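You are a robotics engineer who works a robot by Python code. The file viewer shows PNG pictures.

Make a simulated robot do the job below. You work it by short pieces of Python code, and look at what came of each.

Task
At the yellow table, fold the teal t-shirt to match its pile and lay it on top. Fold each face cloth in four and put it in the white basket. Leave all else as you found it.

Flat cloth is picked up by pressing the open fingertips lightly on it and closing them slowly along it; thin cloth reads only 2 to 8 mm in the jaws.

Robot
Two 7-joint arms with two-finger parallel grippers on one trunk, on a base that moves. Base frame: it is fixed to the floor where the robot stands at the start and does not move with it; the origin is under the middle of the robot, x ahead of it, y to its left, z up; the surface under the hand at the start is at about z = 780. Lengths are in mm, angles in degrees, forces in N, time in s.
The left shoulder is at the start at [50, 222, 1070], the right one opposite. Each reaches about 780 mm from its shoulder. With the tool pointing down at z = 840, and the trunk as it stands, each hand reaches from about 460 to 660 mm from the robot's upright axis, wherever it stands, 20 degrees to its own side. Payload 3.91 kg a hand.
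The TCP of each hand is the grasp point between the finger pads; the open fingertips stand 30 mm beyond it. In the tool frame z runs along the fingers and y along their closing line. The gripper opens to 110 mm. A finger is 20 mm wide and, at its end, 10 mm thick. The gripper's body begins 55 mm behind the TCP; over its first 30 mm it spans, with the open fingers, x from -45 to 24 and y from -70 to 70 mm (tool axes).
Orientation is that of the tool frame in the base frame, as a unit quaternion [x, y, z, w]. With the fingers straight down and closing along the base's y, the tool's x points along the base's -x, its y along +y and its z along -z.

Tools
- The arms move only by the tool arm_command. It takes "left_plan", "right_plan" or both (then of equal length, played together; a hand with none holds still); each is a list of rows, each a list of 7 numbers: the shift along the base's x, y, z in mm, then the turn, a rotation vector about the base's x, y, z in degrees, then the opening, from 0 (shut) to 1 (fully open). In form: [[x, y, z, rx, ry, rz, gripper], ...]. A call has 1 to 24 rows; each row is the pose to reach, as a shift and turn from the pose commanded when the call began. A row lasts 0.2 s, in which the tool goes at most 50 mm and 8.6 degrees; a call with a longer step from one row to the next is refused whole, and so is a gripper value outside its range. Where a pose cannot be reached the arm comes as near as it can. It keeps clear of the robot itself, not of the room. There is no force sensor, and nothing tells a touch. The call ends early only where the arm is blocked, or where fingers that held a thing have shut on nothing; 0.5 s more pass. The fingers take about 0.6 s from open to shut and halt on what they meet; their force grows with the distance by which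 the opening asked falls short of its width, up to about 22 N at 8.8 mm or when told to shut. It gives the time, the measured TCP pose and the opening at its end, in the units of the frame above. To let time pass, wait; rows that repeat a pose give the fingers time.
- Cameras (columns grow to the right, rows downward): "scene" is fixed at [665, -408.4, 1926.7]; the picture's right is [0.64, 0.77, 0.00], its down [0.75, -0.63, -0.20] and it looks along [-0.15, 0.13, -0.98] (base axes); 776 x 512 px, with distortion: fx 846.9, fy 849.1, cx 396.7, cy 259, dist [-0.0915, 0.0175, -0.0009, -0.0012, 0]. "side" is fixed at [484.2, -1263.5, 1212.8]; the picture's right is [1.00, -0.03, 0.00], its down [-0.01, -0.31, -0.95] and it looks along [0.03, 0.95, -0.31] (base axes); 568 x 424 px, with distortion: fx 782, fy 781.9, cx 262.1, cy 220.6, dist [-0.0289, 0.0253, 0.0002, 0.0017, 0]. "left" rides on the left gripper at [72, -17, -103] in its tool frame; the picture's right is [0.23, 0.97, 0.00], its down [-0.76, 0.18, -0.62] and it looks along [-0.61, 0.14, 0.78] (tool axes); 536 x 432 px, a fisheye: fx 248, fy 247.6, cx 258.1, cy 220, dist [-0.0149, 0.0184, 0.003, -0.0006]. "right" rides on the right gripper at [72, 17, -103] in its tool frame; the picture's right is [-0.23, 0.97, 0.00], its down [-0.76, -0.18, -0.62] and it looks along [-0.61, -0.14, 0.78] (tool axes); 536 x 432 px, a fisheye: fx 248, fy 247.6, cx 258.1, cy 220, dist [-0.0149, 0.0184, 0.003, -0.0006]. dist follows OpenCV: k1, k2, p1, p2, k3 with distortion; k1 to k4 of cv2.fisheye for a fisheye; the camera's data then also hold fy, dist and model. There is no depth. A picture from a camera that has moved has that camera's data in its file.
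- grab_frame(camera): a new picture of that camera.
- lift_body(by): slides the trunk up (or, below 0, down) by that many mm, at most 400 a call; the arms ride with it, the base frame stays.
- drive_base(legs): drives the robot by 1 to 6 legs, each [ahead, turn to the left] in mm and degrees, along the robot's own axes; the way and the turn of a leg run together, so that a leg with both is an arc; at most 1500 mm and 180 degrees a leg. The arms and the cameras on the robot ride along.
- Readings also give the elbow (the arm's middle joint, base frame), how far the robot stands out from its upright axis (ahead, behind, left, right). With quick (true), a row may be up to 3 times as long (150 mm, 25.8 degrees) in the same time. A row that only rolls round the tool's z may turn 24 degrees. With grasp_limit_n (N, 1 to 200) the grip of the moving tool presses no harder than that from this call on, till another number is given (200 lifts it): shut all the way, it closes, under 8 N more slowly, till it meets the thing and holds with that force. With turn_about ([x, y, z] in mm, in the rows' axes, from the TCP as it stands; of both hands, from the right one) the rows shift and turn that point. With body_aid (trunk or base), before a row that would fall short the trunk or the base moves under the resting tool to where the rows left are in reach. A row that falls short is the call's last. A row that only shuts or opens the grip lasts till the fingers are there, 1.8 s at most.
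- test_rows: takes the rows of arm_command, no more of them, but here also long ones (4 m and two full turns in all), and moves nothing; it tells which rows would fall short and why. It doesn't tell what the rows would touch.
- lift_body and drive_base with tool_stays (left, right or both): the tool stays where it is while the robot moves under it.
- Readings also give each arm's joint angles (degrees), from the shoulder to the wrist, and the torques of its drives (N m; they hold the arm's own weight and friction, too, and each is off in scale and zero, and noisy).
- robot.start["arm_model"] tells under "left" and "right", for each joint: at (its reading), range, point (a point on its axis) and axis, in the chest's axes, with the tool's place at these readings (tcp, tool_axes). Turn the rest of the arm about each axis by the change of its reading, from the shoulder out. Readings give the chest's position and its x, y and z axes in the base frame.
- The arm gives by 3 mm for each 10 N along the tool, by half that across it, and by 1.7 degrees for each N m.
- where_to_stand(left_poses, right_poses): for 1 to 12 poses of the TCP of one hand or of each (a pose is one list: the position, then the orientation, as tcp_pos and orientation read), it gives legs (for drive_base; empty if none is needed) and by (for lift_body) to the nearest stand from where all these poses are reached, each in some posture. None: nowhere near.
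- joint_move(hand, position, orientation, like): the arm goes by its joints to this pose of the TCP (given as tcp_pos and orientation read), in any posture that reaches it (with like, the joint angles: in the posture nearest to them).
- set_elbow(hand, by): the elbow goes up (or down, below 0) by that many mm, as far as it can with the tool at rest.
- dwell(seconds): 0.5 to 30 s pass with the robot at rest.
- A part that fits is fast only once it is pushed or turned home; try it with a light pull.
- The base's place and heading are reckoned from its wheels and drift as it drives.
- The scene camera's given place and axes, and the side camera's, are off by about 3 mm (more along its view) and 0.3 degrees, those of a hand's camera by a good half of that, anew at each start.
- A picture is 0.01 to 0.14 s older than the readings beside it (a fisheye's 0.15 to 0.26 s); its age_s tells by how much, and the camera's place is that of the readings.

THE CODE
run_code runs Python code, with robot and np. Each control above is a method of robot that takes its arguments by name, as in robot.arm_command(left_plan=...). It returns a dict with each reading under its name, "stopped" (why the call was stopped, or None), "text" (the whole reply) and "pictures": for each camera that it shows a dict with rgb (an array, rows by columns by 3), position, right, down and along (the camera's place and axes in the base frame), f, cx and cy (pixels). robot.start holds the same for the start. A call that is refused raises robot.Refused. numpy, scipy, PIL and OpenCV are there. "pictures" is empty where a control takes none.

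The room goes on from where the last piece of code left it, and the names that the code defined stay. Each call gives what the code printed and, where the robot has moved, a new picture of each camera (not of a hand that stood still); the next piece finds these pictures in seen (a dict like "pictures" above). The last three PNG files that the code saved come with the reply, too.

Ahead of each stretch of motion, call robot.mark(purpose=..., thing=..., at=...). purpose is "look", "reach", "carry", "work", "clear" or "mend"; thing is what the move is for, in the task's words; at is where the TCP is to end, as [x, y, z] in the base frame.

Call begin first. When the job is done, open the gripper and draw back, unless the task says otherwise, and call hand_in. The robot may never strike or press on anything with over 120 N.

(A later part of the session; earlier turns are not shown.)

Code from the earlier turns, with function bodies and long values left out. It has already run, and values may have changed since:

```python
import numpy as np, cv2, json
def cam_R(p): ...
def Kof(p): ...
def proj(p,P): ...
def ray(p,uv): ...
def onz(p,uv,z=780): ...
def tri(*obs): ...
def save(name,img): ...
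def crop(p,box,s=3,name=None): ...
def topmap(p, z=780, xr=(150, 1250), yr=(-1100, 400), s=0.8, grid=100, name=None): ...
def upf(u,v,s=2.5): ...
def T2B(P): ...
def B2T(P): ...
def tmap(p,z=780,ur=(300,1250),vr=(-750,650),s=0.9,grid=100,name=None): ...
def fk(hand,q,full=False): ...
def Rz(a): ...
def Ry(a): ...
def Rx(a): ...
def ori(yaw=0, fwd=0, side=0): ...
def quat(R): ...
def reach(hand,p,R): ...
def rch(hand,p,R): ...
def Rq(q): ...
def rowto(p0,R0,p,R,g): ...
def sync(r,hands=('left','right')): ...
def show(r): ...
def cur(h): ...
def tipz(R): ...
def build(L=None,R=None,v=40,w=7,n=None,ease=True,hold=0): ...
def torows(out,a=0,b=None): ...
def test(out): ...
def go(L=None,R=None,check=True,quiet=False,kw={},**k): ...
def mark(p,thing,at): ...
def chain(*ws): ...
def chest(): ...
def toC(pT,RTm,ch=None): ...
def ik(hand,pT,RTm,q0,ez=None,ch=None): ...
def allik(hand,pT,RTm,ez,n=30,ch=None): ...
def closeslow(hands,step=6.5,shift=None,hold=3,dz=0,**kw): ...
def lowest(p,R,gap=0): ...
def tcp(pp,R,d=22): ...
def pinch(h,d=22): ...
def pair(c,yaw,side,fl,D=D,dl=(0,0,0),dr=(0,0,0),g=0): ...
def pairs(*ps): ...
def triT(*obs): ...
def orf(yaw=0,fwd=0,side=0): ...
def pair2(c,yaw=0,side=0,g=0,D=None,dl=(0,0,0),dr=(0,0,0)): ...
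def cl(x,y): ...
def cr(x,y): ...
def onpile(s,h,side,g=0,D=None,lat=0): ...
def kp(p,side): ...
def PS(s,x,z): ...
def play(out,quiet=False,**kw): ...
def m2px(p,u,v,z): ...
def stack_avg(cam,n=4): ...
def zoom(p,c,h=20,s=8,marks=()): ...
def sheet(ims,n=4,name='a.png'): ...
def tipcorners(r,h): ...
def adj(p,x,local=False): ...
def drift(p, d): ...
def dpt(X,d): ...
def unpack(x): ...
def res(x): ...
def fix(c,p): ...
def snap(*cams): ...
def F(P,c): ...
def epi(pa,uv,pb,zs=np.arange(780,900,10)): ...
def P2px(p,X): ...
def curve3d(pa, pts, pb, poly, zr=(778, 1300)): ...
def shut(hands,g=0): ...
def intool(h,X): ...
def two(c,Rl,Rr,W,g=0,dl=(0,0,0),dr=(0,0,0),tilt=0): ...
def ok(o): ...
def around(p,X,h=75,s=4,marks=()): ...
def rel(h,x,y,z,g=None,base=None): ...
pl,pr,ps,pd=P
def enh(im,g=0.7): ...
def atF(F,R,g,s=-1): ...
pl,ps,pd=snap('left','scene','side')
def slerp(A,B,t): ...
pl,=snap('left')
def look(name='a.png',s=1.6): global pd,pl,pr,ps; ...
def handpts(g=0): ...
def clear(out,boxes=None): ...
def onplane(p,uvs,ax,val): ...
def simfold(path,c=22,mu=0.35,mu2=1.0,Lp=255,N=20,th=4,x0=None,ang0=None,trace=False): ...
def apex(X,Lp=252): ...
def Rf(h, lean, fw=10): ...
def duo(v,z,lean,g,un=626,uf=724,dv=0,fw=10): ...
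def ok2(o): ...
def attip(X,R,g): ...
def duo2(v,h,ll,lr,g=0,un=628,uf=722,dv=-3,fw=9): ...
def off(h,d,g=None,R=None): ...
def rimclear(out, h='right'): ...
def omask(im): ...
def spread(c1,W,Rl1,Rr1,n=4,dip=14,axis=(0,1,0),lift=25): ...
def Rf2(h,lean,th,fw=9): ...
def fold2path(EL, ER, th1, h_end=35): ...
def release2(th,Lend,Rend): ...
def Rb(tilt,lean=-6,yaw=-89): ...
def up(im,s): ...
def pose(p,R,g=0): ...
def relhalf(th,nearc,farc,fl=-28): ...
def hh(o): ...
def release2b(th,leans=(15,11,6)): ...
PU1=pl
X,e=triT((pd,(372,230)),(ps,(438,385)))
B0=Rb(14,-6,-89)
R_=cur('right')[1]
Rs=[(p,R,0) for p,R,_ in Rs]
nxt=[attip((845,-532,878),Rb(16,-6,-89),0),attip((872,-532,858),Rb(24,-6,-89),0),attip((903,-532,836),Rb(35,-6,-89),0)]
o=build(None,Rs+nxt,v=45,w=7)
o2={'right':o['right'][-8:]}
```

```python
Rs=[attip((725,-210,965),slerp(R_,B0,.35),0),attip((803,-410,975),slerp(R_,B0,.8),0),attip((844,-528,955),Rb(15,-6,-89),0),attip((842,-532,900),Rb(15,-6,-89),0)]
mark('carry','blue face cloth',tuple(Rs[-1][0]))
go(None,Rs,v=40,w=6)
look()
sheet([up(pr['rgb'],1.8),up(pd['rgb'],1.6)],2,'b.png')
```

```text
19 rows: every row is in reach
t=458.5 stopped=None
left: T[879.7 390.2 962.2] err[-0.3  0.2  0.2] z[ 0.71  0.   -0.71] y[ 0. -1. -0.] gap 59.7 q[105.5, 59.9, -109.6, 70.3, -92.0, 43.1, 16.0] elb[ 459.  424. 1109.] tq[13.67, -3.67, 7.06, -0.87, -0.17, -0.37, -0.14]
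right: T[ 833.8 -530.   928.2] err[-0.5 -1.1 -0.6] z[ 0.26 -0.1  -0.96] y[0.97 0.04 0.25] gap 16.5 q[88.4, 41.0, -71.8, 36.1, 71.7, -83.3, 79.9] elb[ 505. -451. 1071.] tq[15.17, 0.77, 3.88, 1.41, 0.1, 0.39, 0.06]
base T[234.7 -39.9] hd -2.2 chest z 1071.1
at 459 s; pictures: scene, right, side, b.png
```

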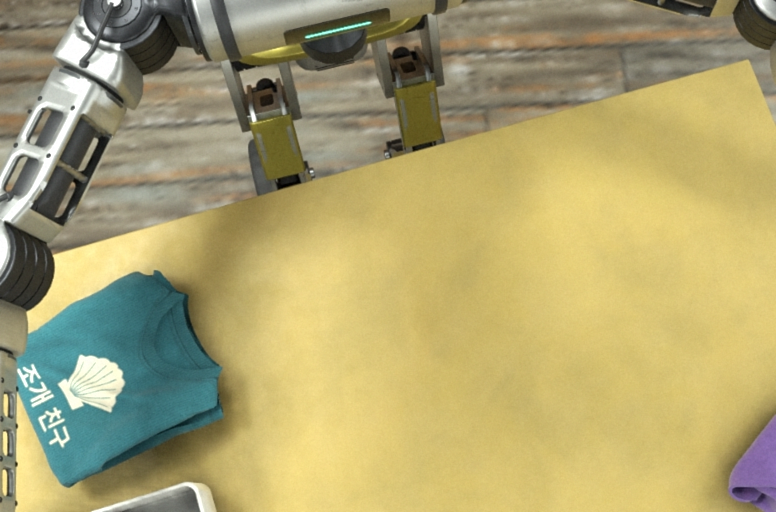

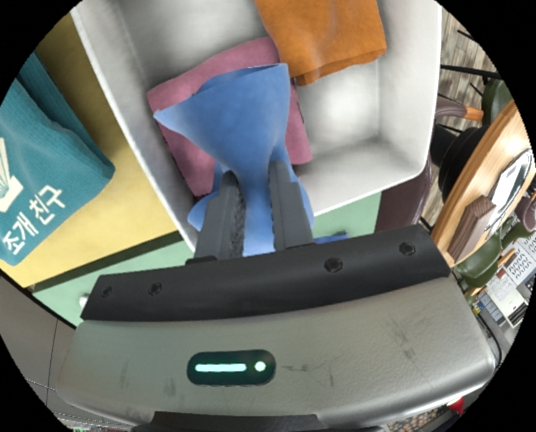

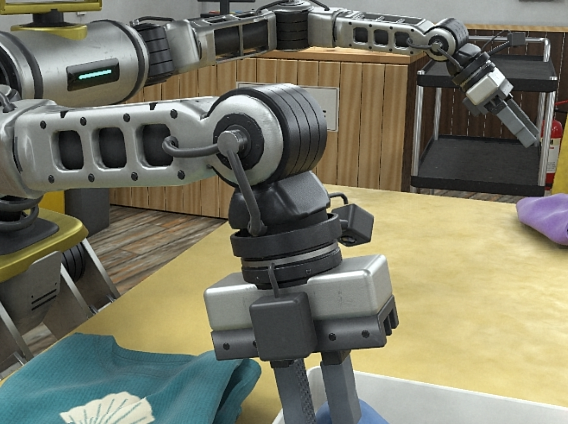

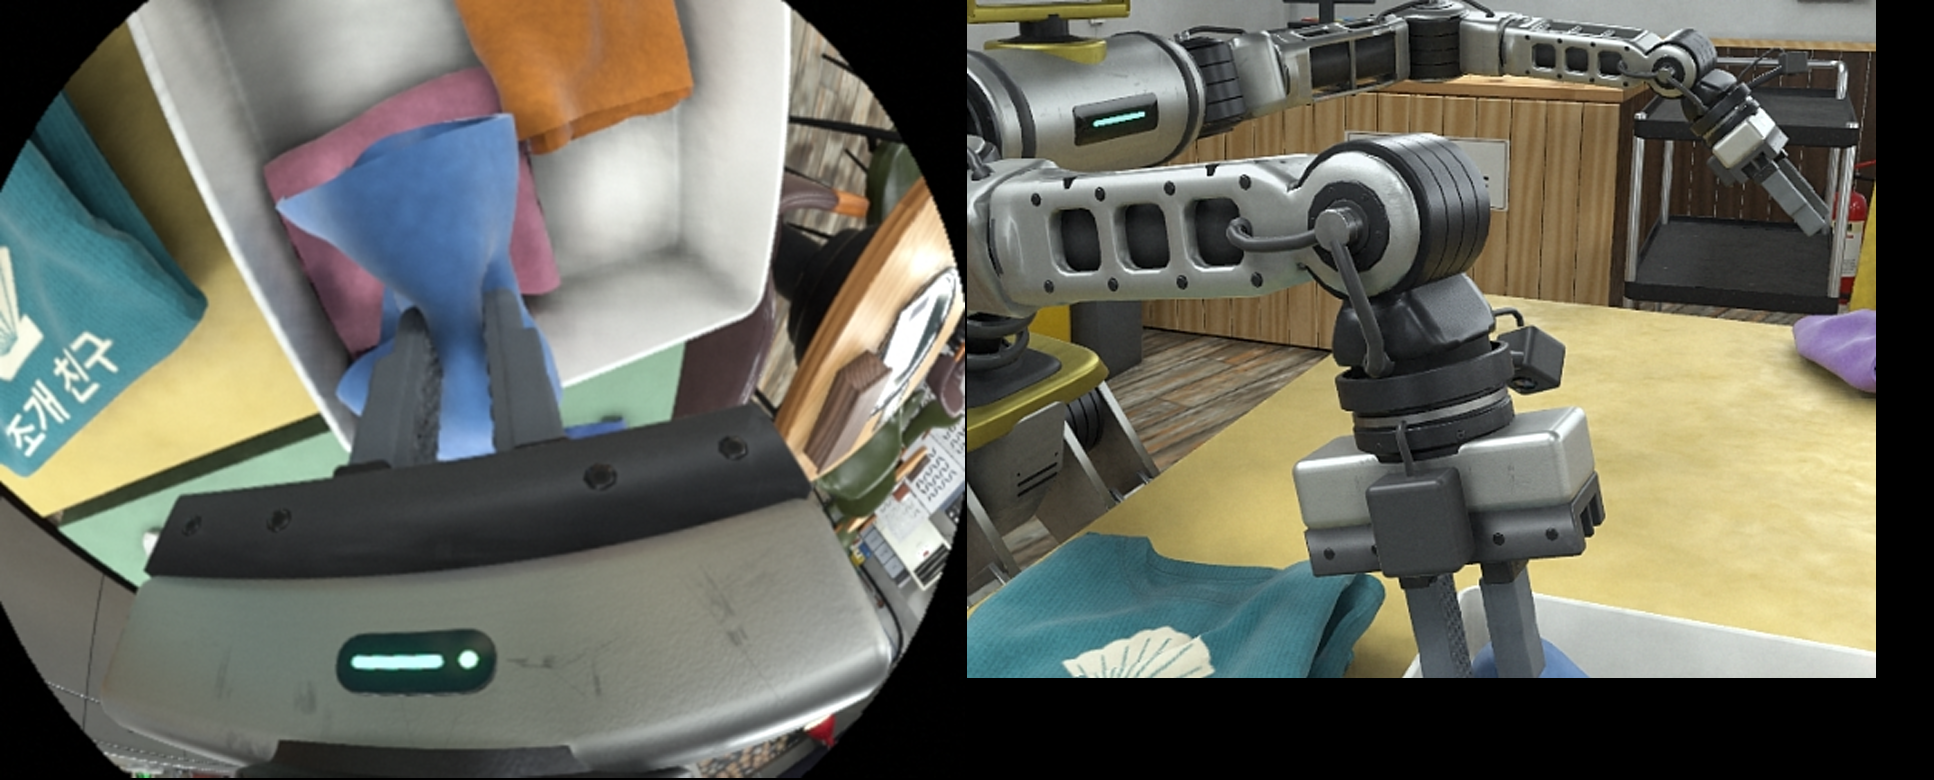

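```python
Rs=[attip((843,-532,880),Rb(16,-6,-89),0),attip((869,-532,860),Rb(24,-6,-89),0),attip((900,-532,838),Rb(34,-6,-89),0)]
o=build(None,Rs,v=14,w=3); print(ok2(o),rimclear(o))
mark('carry','blue face cloth',tuple(Rs[-1][0]))
go(None,Rs,v=14,w=3)
look()
sheet([up(pr['rgb'],1.8),zoom(pr,(220,130),120,4)],2,'b.png')
```

```text
(True, '9 rows: every row is in reach') 10
9 rows: every row is in reach
t=461.6 stopped=None
left: T[879.6 390.3 962.1] err[-0.4  0.3  0.1] z[ 0.71  0.   -0.71] y[ 0. -1. -0.] gap 59.7 q[105.5, 59.9, -109.6, 70.3, -92.1, 43.1, 16.0] elb[ 459.  424. 1109.] tq[13.39, -3.51, 7.22, -0.76, -0.14, -0.31, -0.15]
right: T[ 882.8 -529.4  862.7] err[-0.4  0.  -0. ] z[ 0.56 -0.09 -0.83] y[0.83 0.07 0.55] gap 15.9 q[75.9, 42.6, -66.4, 39.7, 71.2, -56.6, 80.7] elb[ 494. -457. 1022.] tq[15.34, 1.47, 4.01, 1.52, 0.09, 0.71, -0.08]
base T[234.7 -39.9] hd -2.2 chest z 1071.1
at 462 s; pictures: scene, right, side, b.png
```

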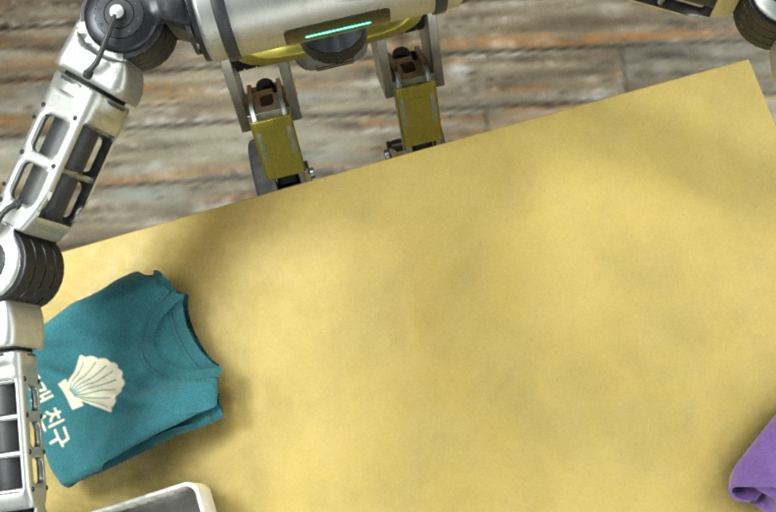

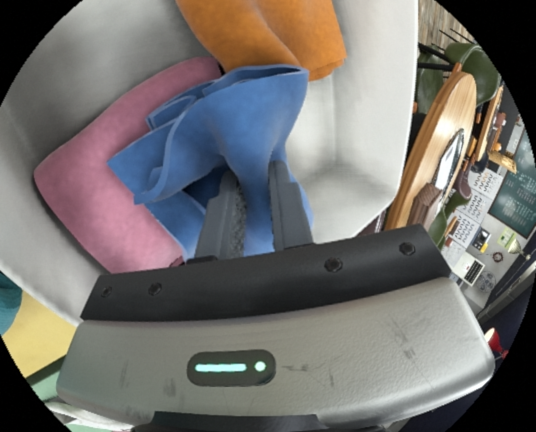

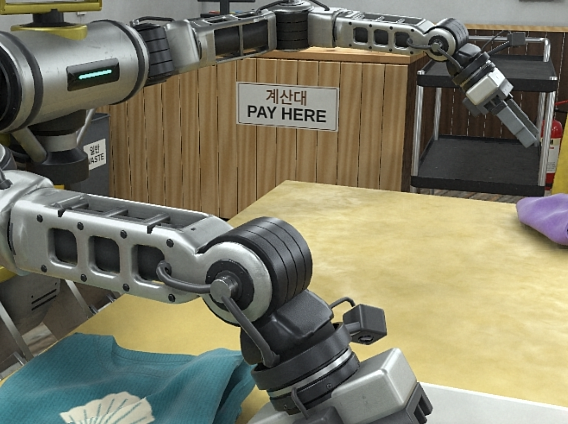

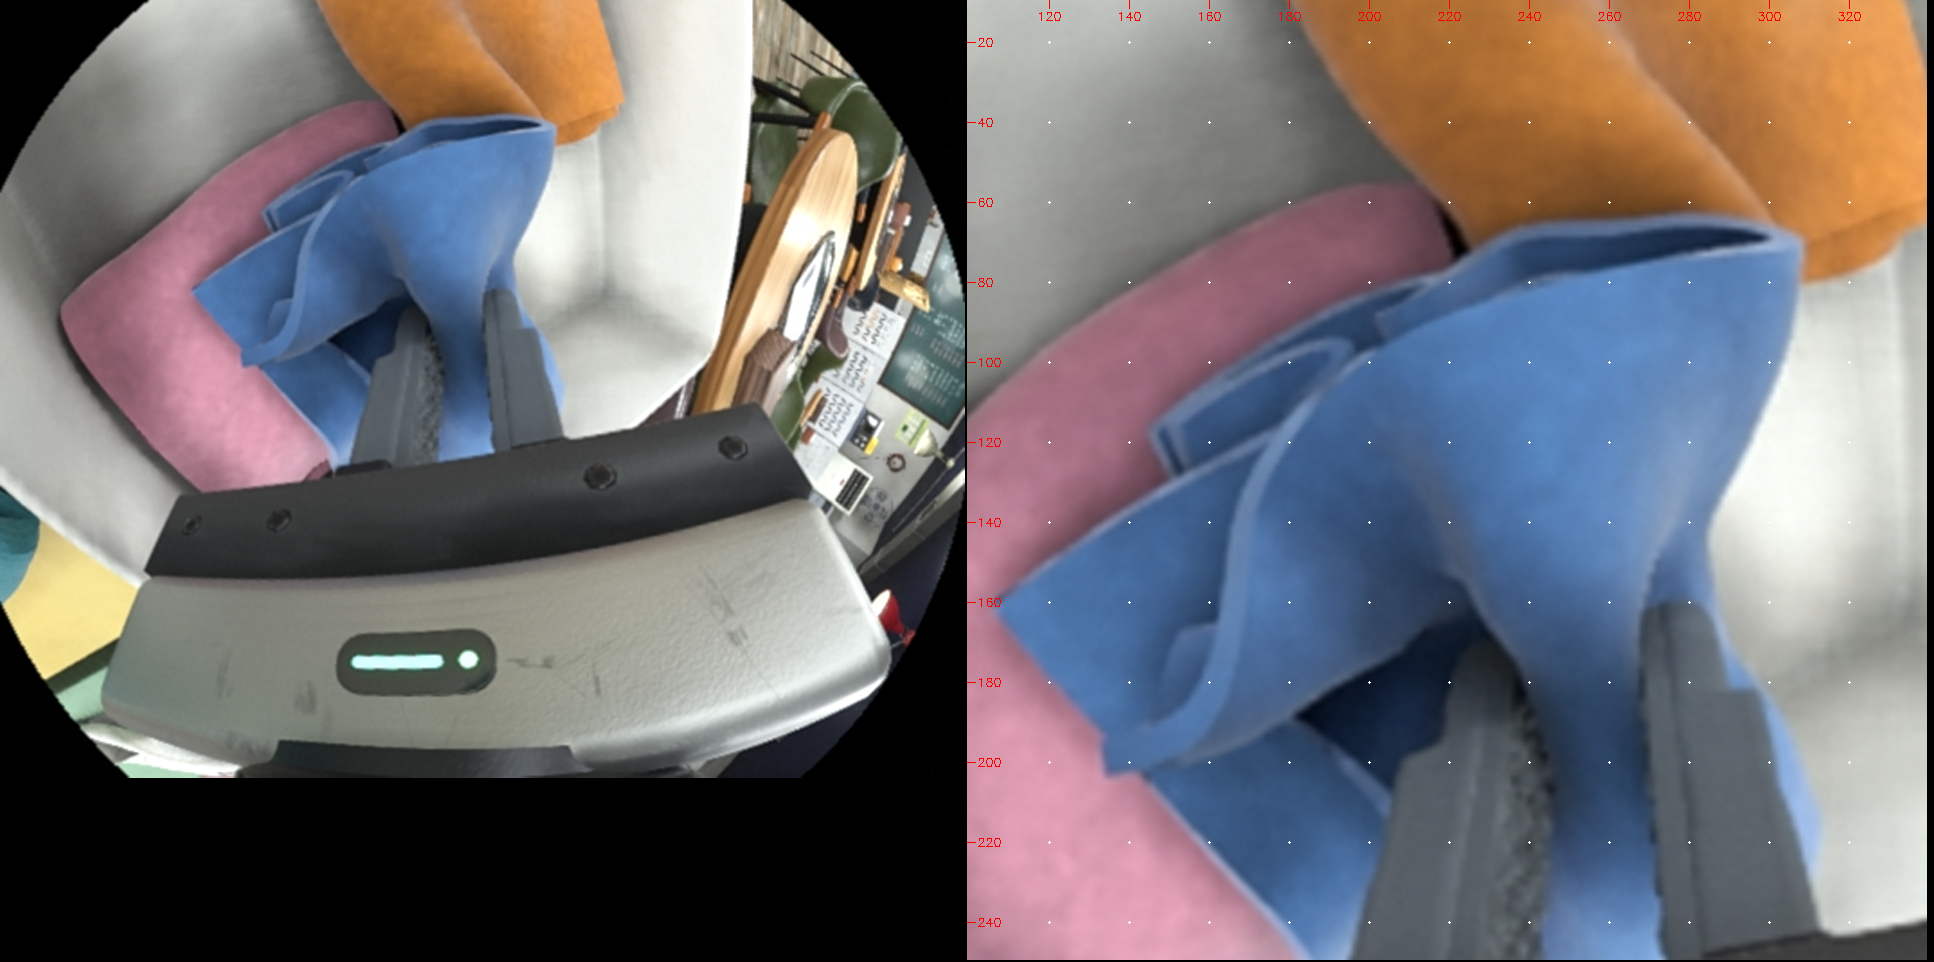

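```python
Rs=[attip((908,-532,843),Rb(35,-6,-89),36),attip((918,-532,853),Rb(37,-6,-89),60),attip((912,-528,905),Rb(36,-6,-89),62)]
o=build(None,Rs,v=9,w=3); print(ok2(o),rimclear(o))
mark('clear','blue face cloth',tuple(Rs[-1][0]))
go(None,Rs,v=9,w=3)
look()
sheet([up(pr['rgb'],1.8),zoom(pr,(230,130),120,4)],2,'b.png')
```

```text
(True, '10 rows: every row is in reach') 14
10 rows: every row is in reach
t=467.4 stopped=None
left: T[879.6 390.2 962.1] err[-0.4  0.2  0.1] z[ 0.71  0.   -0.71] y[ 0. -1. -0.] gap 59.7 q[105.5, 59.9, -109.6, 70.3, -92.1, 43.1, 16.0] elb[ 459.  424. 1109.] tq[13.78, -3.18, 7.02, -0.42, -0.21, -0.35, -0.15]
right: T[ 894.4 -525.8  928.7] err[ 0.  -0.4 -0.4] z[ 0.59 -0.08 -0.8 ] y[0.81 0.08 0.59] gap 62.1 q[82.1, 41.8, -64.3, 39.0, 70.0, -61.3, 79.6] elb[ 501. -455. 1048.] tq[15.7, 0.75, 3.8, 2.24, -0.01, 0.63, -0.04]
base T[234.7 -39.9] hd -2.2 chest z 1071.0
at 467 s; pictures: scene, right, side, b.png
```

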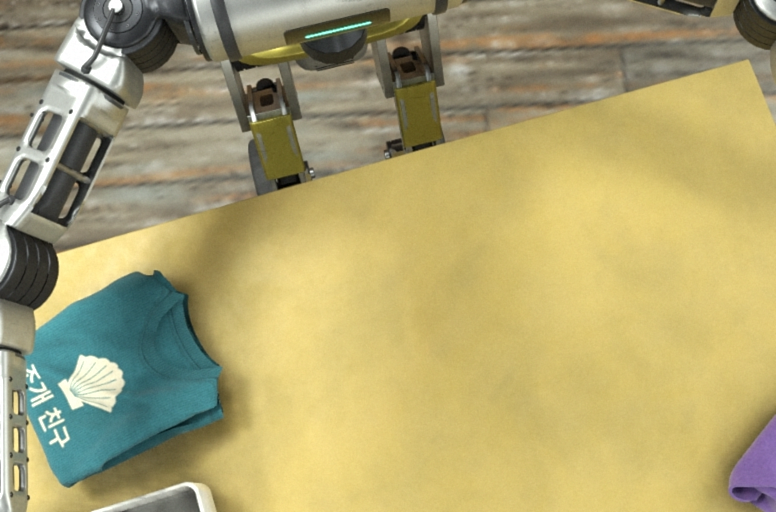

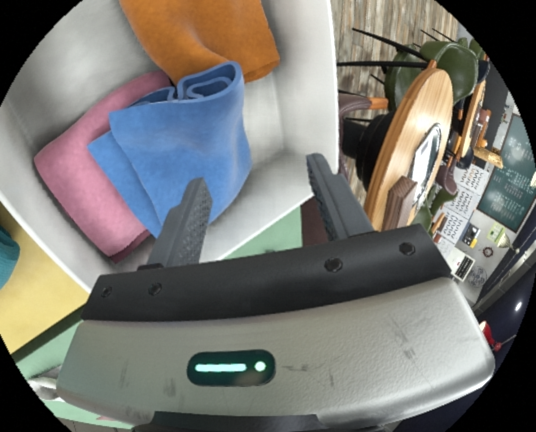

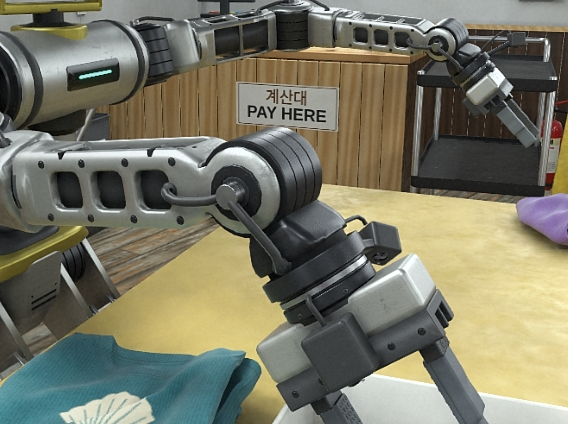

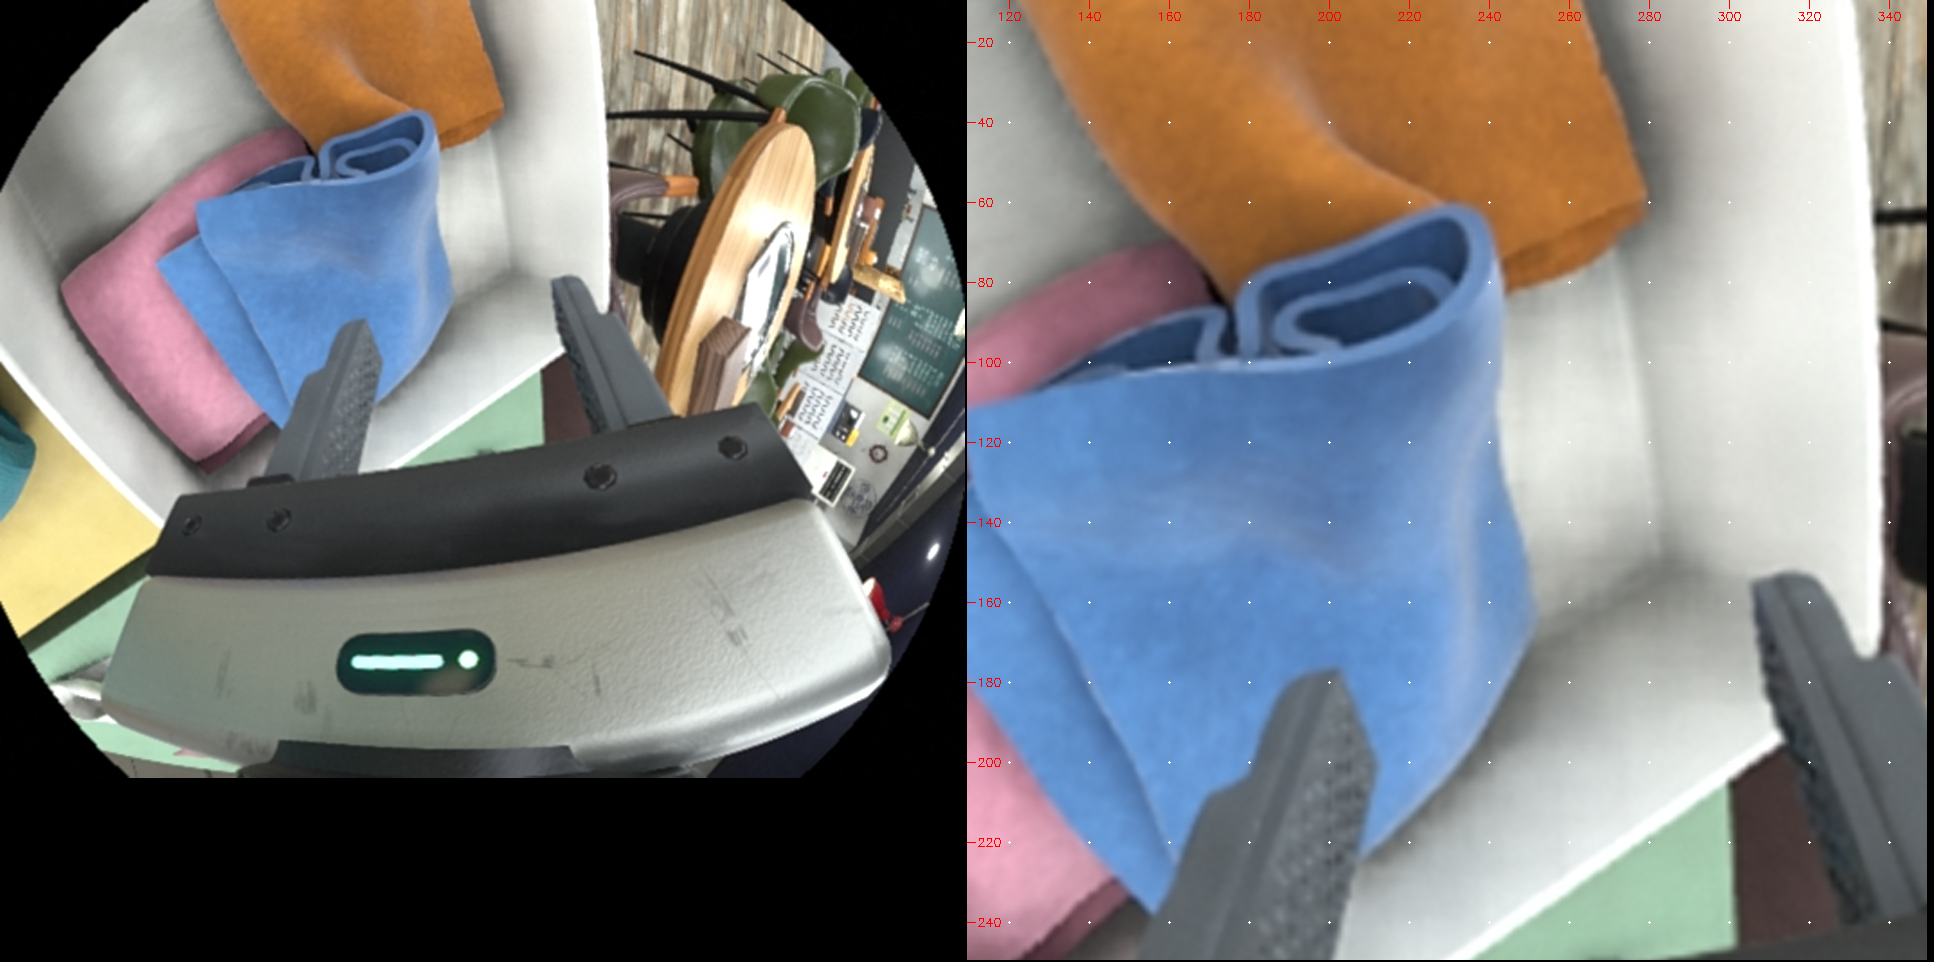

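```python
PB1=pr
for z in (815,830): print(z,onplane(pr,[(87,146),(109,112),(237,62),(251,166),(175,86),(178,82),(128,106),(157,238),(205,225)],2,z).round().tolist())
print('pink',onplane(pr,[(34,160),(113,262),(165,72)],2,802).round().tolist(),'orange',onplane(pr,[(279,62),(245,82),(125,5)],2,800).round().tolist())
sheet([zoom(pr,(185,90),60,8),tmap(pr,820,(770,1050),(-640,-360),3.4,20)],2,'b.png')
```

```text
815 [[826.0, -488.0, 815.0], [852.0, -472.0, 815.0], [969.0, -469.0, 815.0], [962.0, -580.0, 815.0], [908.0, -474.0, 815.0], [911.0, -471.0, 815.0], [867.0, -474.0, 815.0], [841.0, -601.0, 815.0], [892.0, -619.0, 815.0]]
830 [[827.0, -485.0, 830.0], [851.0, -470.0, 830.0], [959.0, -467.0, 830.0], [954.0, -570.0, 830.0], [903.0, -472.0, 830.0], [906.0, -469.0, 830.0], [865.0, -472.0, 830.0], [841.0, -589.0, 830.0], [889.0, -606.0, 830.0]]
pink [[779.0, -477.0, 802.0], [785.0, -607.0, 802.0], [907.0, -461.0, 802.0]] orange [[1030.0, -481.0, 800.0], [983.0, -494.0, 800.0], [890.0, -394.0, 800.0]]
at 467 s; pictures: b.png
```

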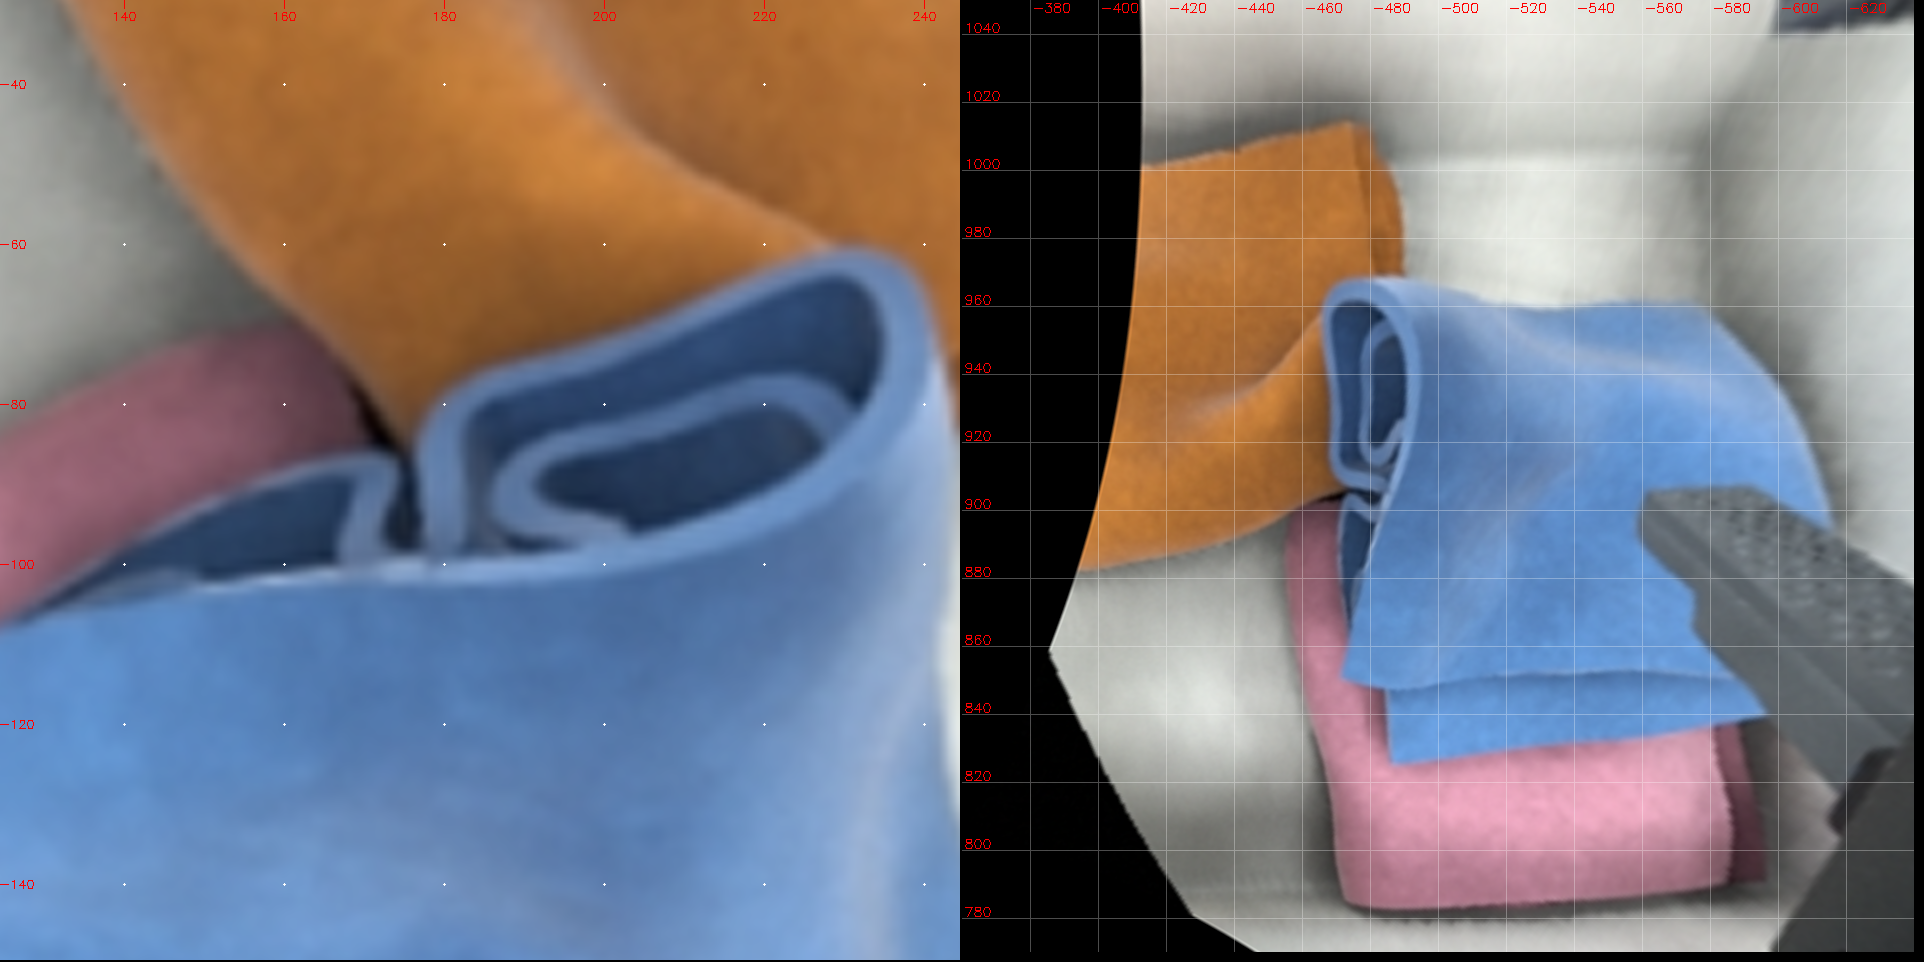

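```python
print(onplane(PU1,[(142,146),(236,104),(319,168),(230,212),(136,175),(280,118)],2,810).round().tolist())
RG=ori(180,-32,0)
Ls=[attip((915,408,875),RG,60)]
Rs=[attip((880,-480,975),Rb(30,-4,-75),50)]
o=build(Ls,Rs,v=25,w=5); print(ok2(o),clear(o),rimclear(o))
o=build(Ls+[attip((925,410,791),RG,60)],None,v=25,w=5); print(ok2(o),clear(o))
mark('reach','purple face cloth',tuple(Ls[-1][0]))
go(Ls,Rs,v=25,w=5)
look()
sheet([up(pr['rgb'],1.8),up(pl['rgb'],1.8)],2,'b.png')
```

```text
[[957.0, 521.0, 810.0], [1036.0, 418.0, 810.0], [973.0, 300.0, 810.0], [897.0, 399.0, 810.0], [920.0, 518.0, 810.0], [1030.0, 359.0, 810.0]]
(True, '6 rows: every row is in reach') {'left': {'tipz': 870, 'bodyz': 923, 'pile': 621, 'basket': 673}, 'right': {'tipz': 888, 'bodyz': 938, 'pile': 103, 'basket': 16}} 70
(True, '8 rows: every row is in reach') {'left': {'tipz': 786, 'bodyz': 839, 'pile': 623, 'basket': 675}}
6 rows: every row is in reach
t=469.1 stopped=None
left: T[898.6 408.1 900.2] err[-0.5  0.1 -0.2] z[ 0.53 -0.   -0.85] y[-0. -1. -0.] gap 59.7 q[95.4, 47.4, -106.0, 45.0, -77.8, 51.9, -2.0] elb[ 511.  380. 1087.] tq[16.09, -1.28, 5.16, -0.76, -0.09, -0.18, -0.13]
right: T[ 864.1 -478.7 1001.4] err[-0.9 -0.5  0.5] z[ 0.5  -0.06 -0.86] y[0.83 0.29 0.47] gap 49.9 q[90.8, 44.6, -68.4, 52.2, 71.2, -77.7, 77.2] elb[ 492. -466. 1082.] tq[14.86, -0.11, 4.74, 1.13, 0.03, 0.59, -0.06]
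base T[234.7 -39.9] hd -2.2 chest z 1071.9
at 469 s; pictures: scene, right, left, side, b.png
```

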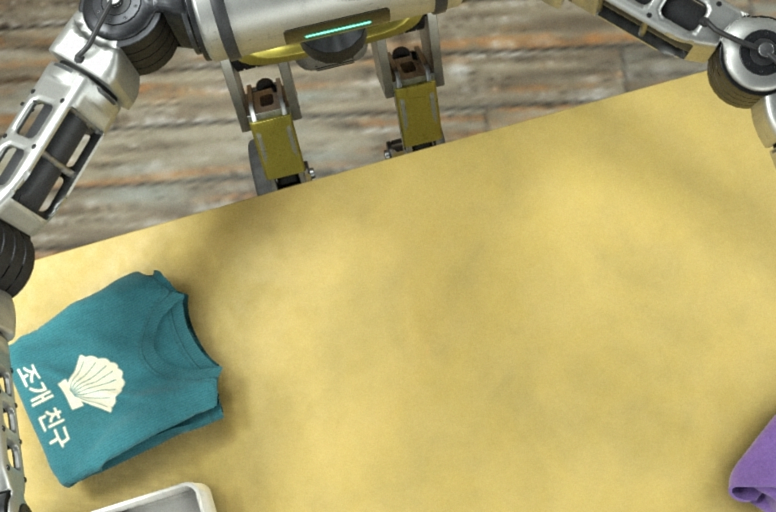

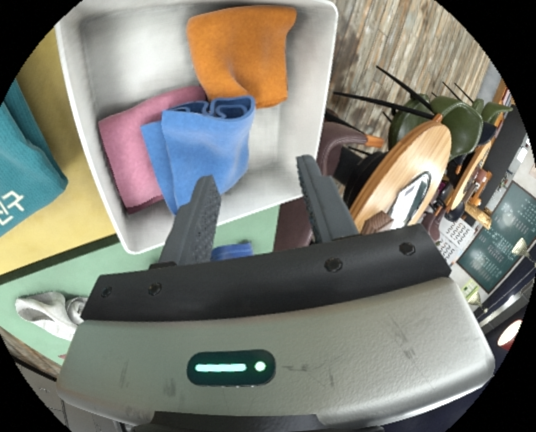

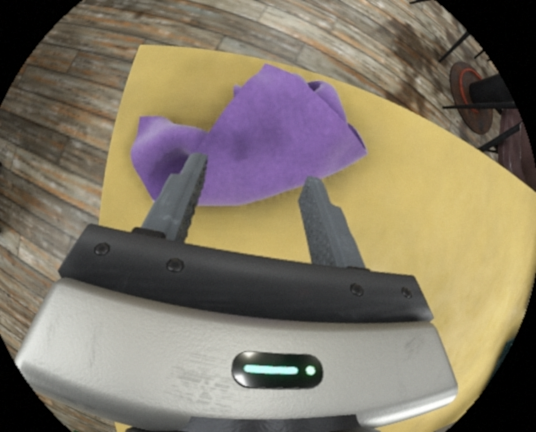

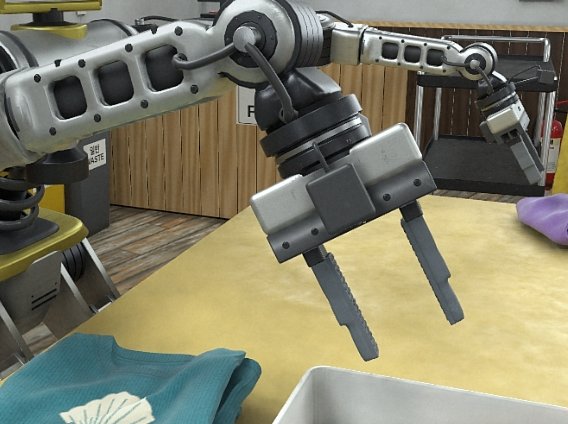

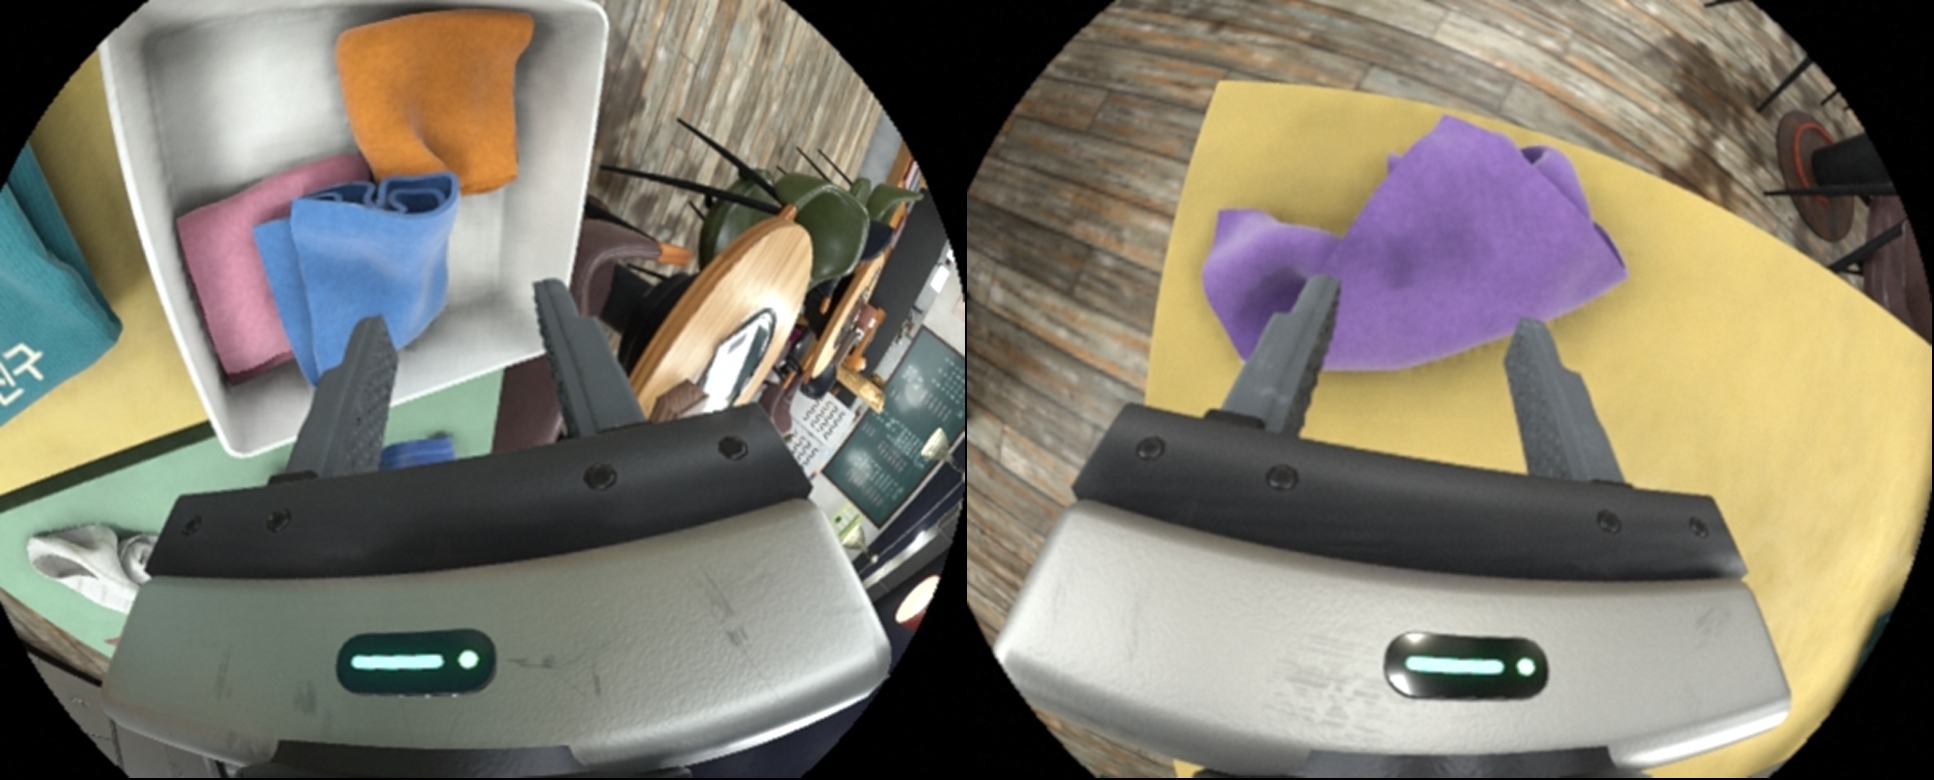

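```python
PB2=pr; PU2=pl
sheet([zoom(PB2,(200,140),80,6),zoom(PB1,(175,140),120,4),zoom(PU2,(250,140),120,4),zoom(PB2,(240,60),60,8)],2,'b.png')
print('purple L',triT((PU1,(142,146)),(PU2,(139.5,116))),'far',triT((PU1,(236,104)),(PU2,(266,63))),'roll',triT((PU1,(319,168)),(PU2,(367,153)),(ps,(729,488))))
```

```text
purple L (array([966.6, 530.7, 782.5]), [[0.7, 0.4], [-1.0, -0.4]]) far (array([1002.7,  416. ,  862.7]), [[0.1, -0.1], [-0.1, 0.2]]) roll (array([972.5, 297.1, 807.8]), [[1.3, 1.6], [-1.1, -0.8], [1.0, 0.7]])
at 469 s; pictures: b.png
```

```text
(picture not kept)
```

```python
for nm,a,b in [('2nd corner',(87,146),(140.5,126.5)),('top corner',(109,112),(161.5,110.5)),('closed',(233,61),(249,95)),('pleat base near',(171,87),(205,102)),('pleat base far',(180,79),(213,98)),('pleat top',(178,100),(210,115)),('3rd',(189,93),(217,109)),('far right',(251,166),(248,168)),('pink corner',(34,160),(99,122))]:
    print(nm,triT((PB1,a),(PB2,b)))
save('b.png',np.hstack([tmap(PB2,800,(750,1060),(-640,-330),3,20),tmap(PB2,835,(750,1060),(-640,-330),3,20)]))
```

```text
2nd corner (array([ 826.1, -486.5,  822.7]), [[-0.1, 0.4], [0.1, -0.3]])
top corner (array([ 850.2, -470.6,  831.6]), [[-0.7, 1.5], [0.8, -0.9]])
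closed (array([ 944.3, -463.5,  846.1]), [[-2.0, -0.1], [1.3, 0.4]])
pleat base near (array([ 902.1, -473. ,  819.4]), [[-0.7, 0.5], [0.6, -0.3]])
pleat base far (array([ 910.4, -468.7,  822.2]), [[-0.4, 0.2], [0.3, -0.1]])
pleat top (array([ 894.2, -477.9,  855.3]), [[-0.1, 0.1], [0.1, -0.1]])
3rd (array([ 913.3, -481.5,  826.5]), [[-0.1, 0.0], [0.1, -0.0]])
far right (array([1028.6, -654.6,  702.9]), [[0.1, -0.5], [-0.2, 0.4]])
pink corner (array([ 781.2, -475.7,  806.3]), [[0.0, -1.2], [-0.2, 0.8]])
at 469 s; pictures: b.png
```

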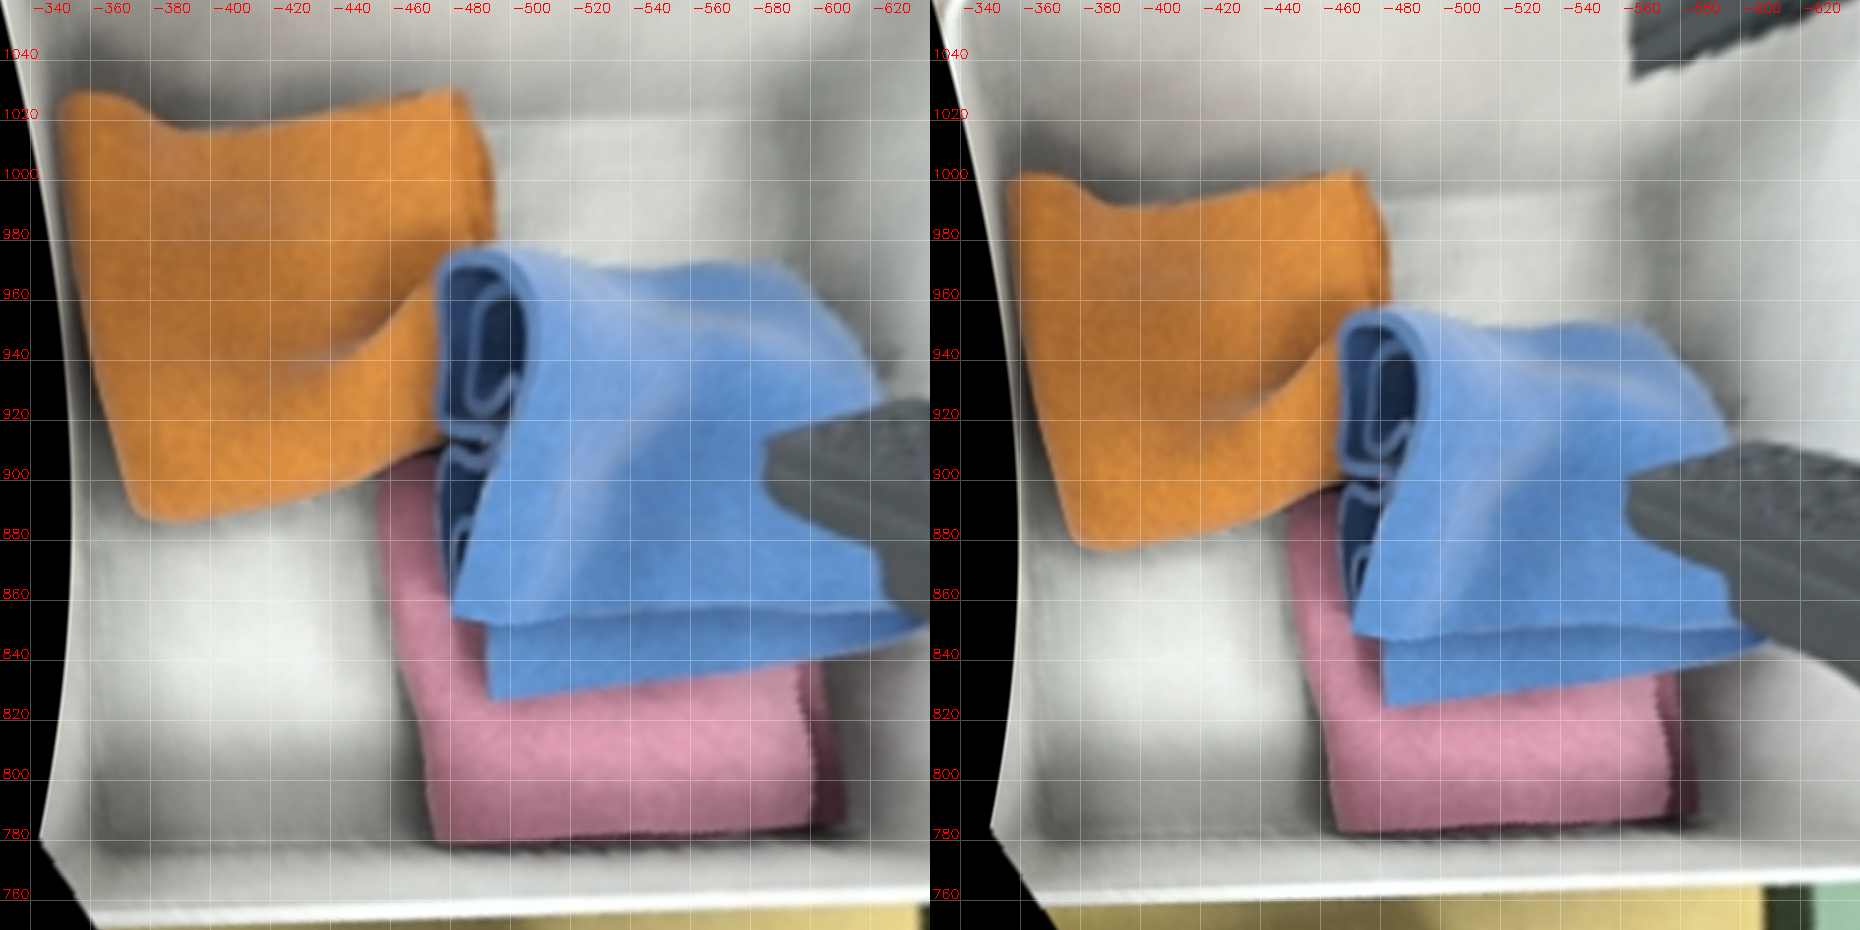

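```python
import importlib,shutil,os,sys
for m in ('numba','cffi','ctypes','matplotlib'):
    try: importlib.import_module(m); print(m,'ok')
    except Exception as e: print(m,'no')
print(os.cpu_count())
```

```text
numba no
cffi no
ctypes ok
matplotlib no
2
at 469 s; pictures: none, as the robot has not moved
```

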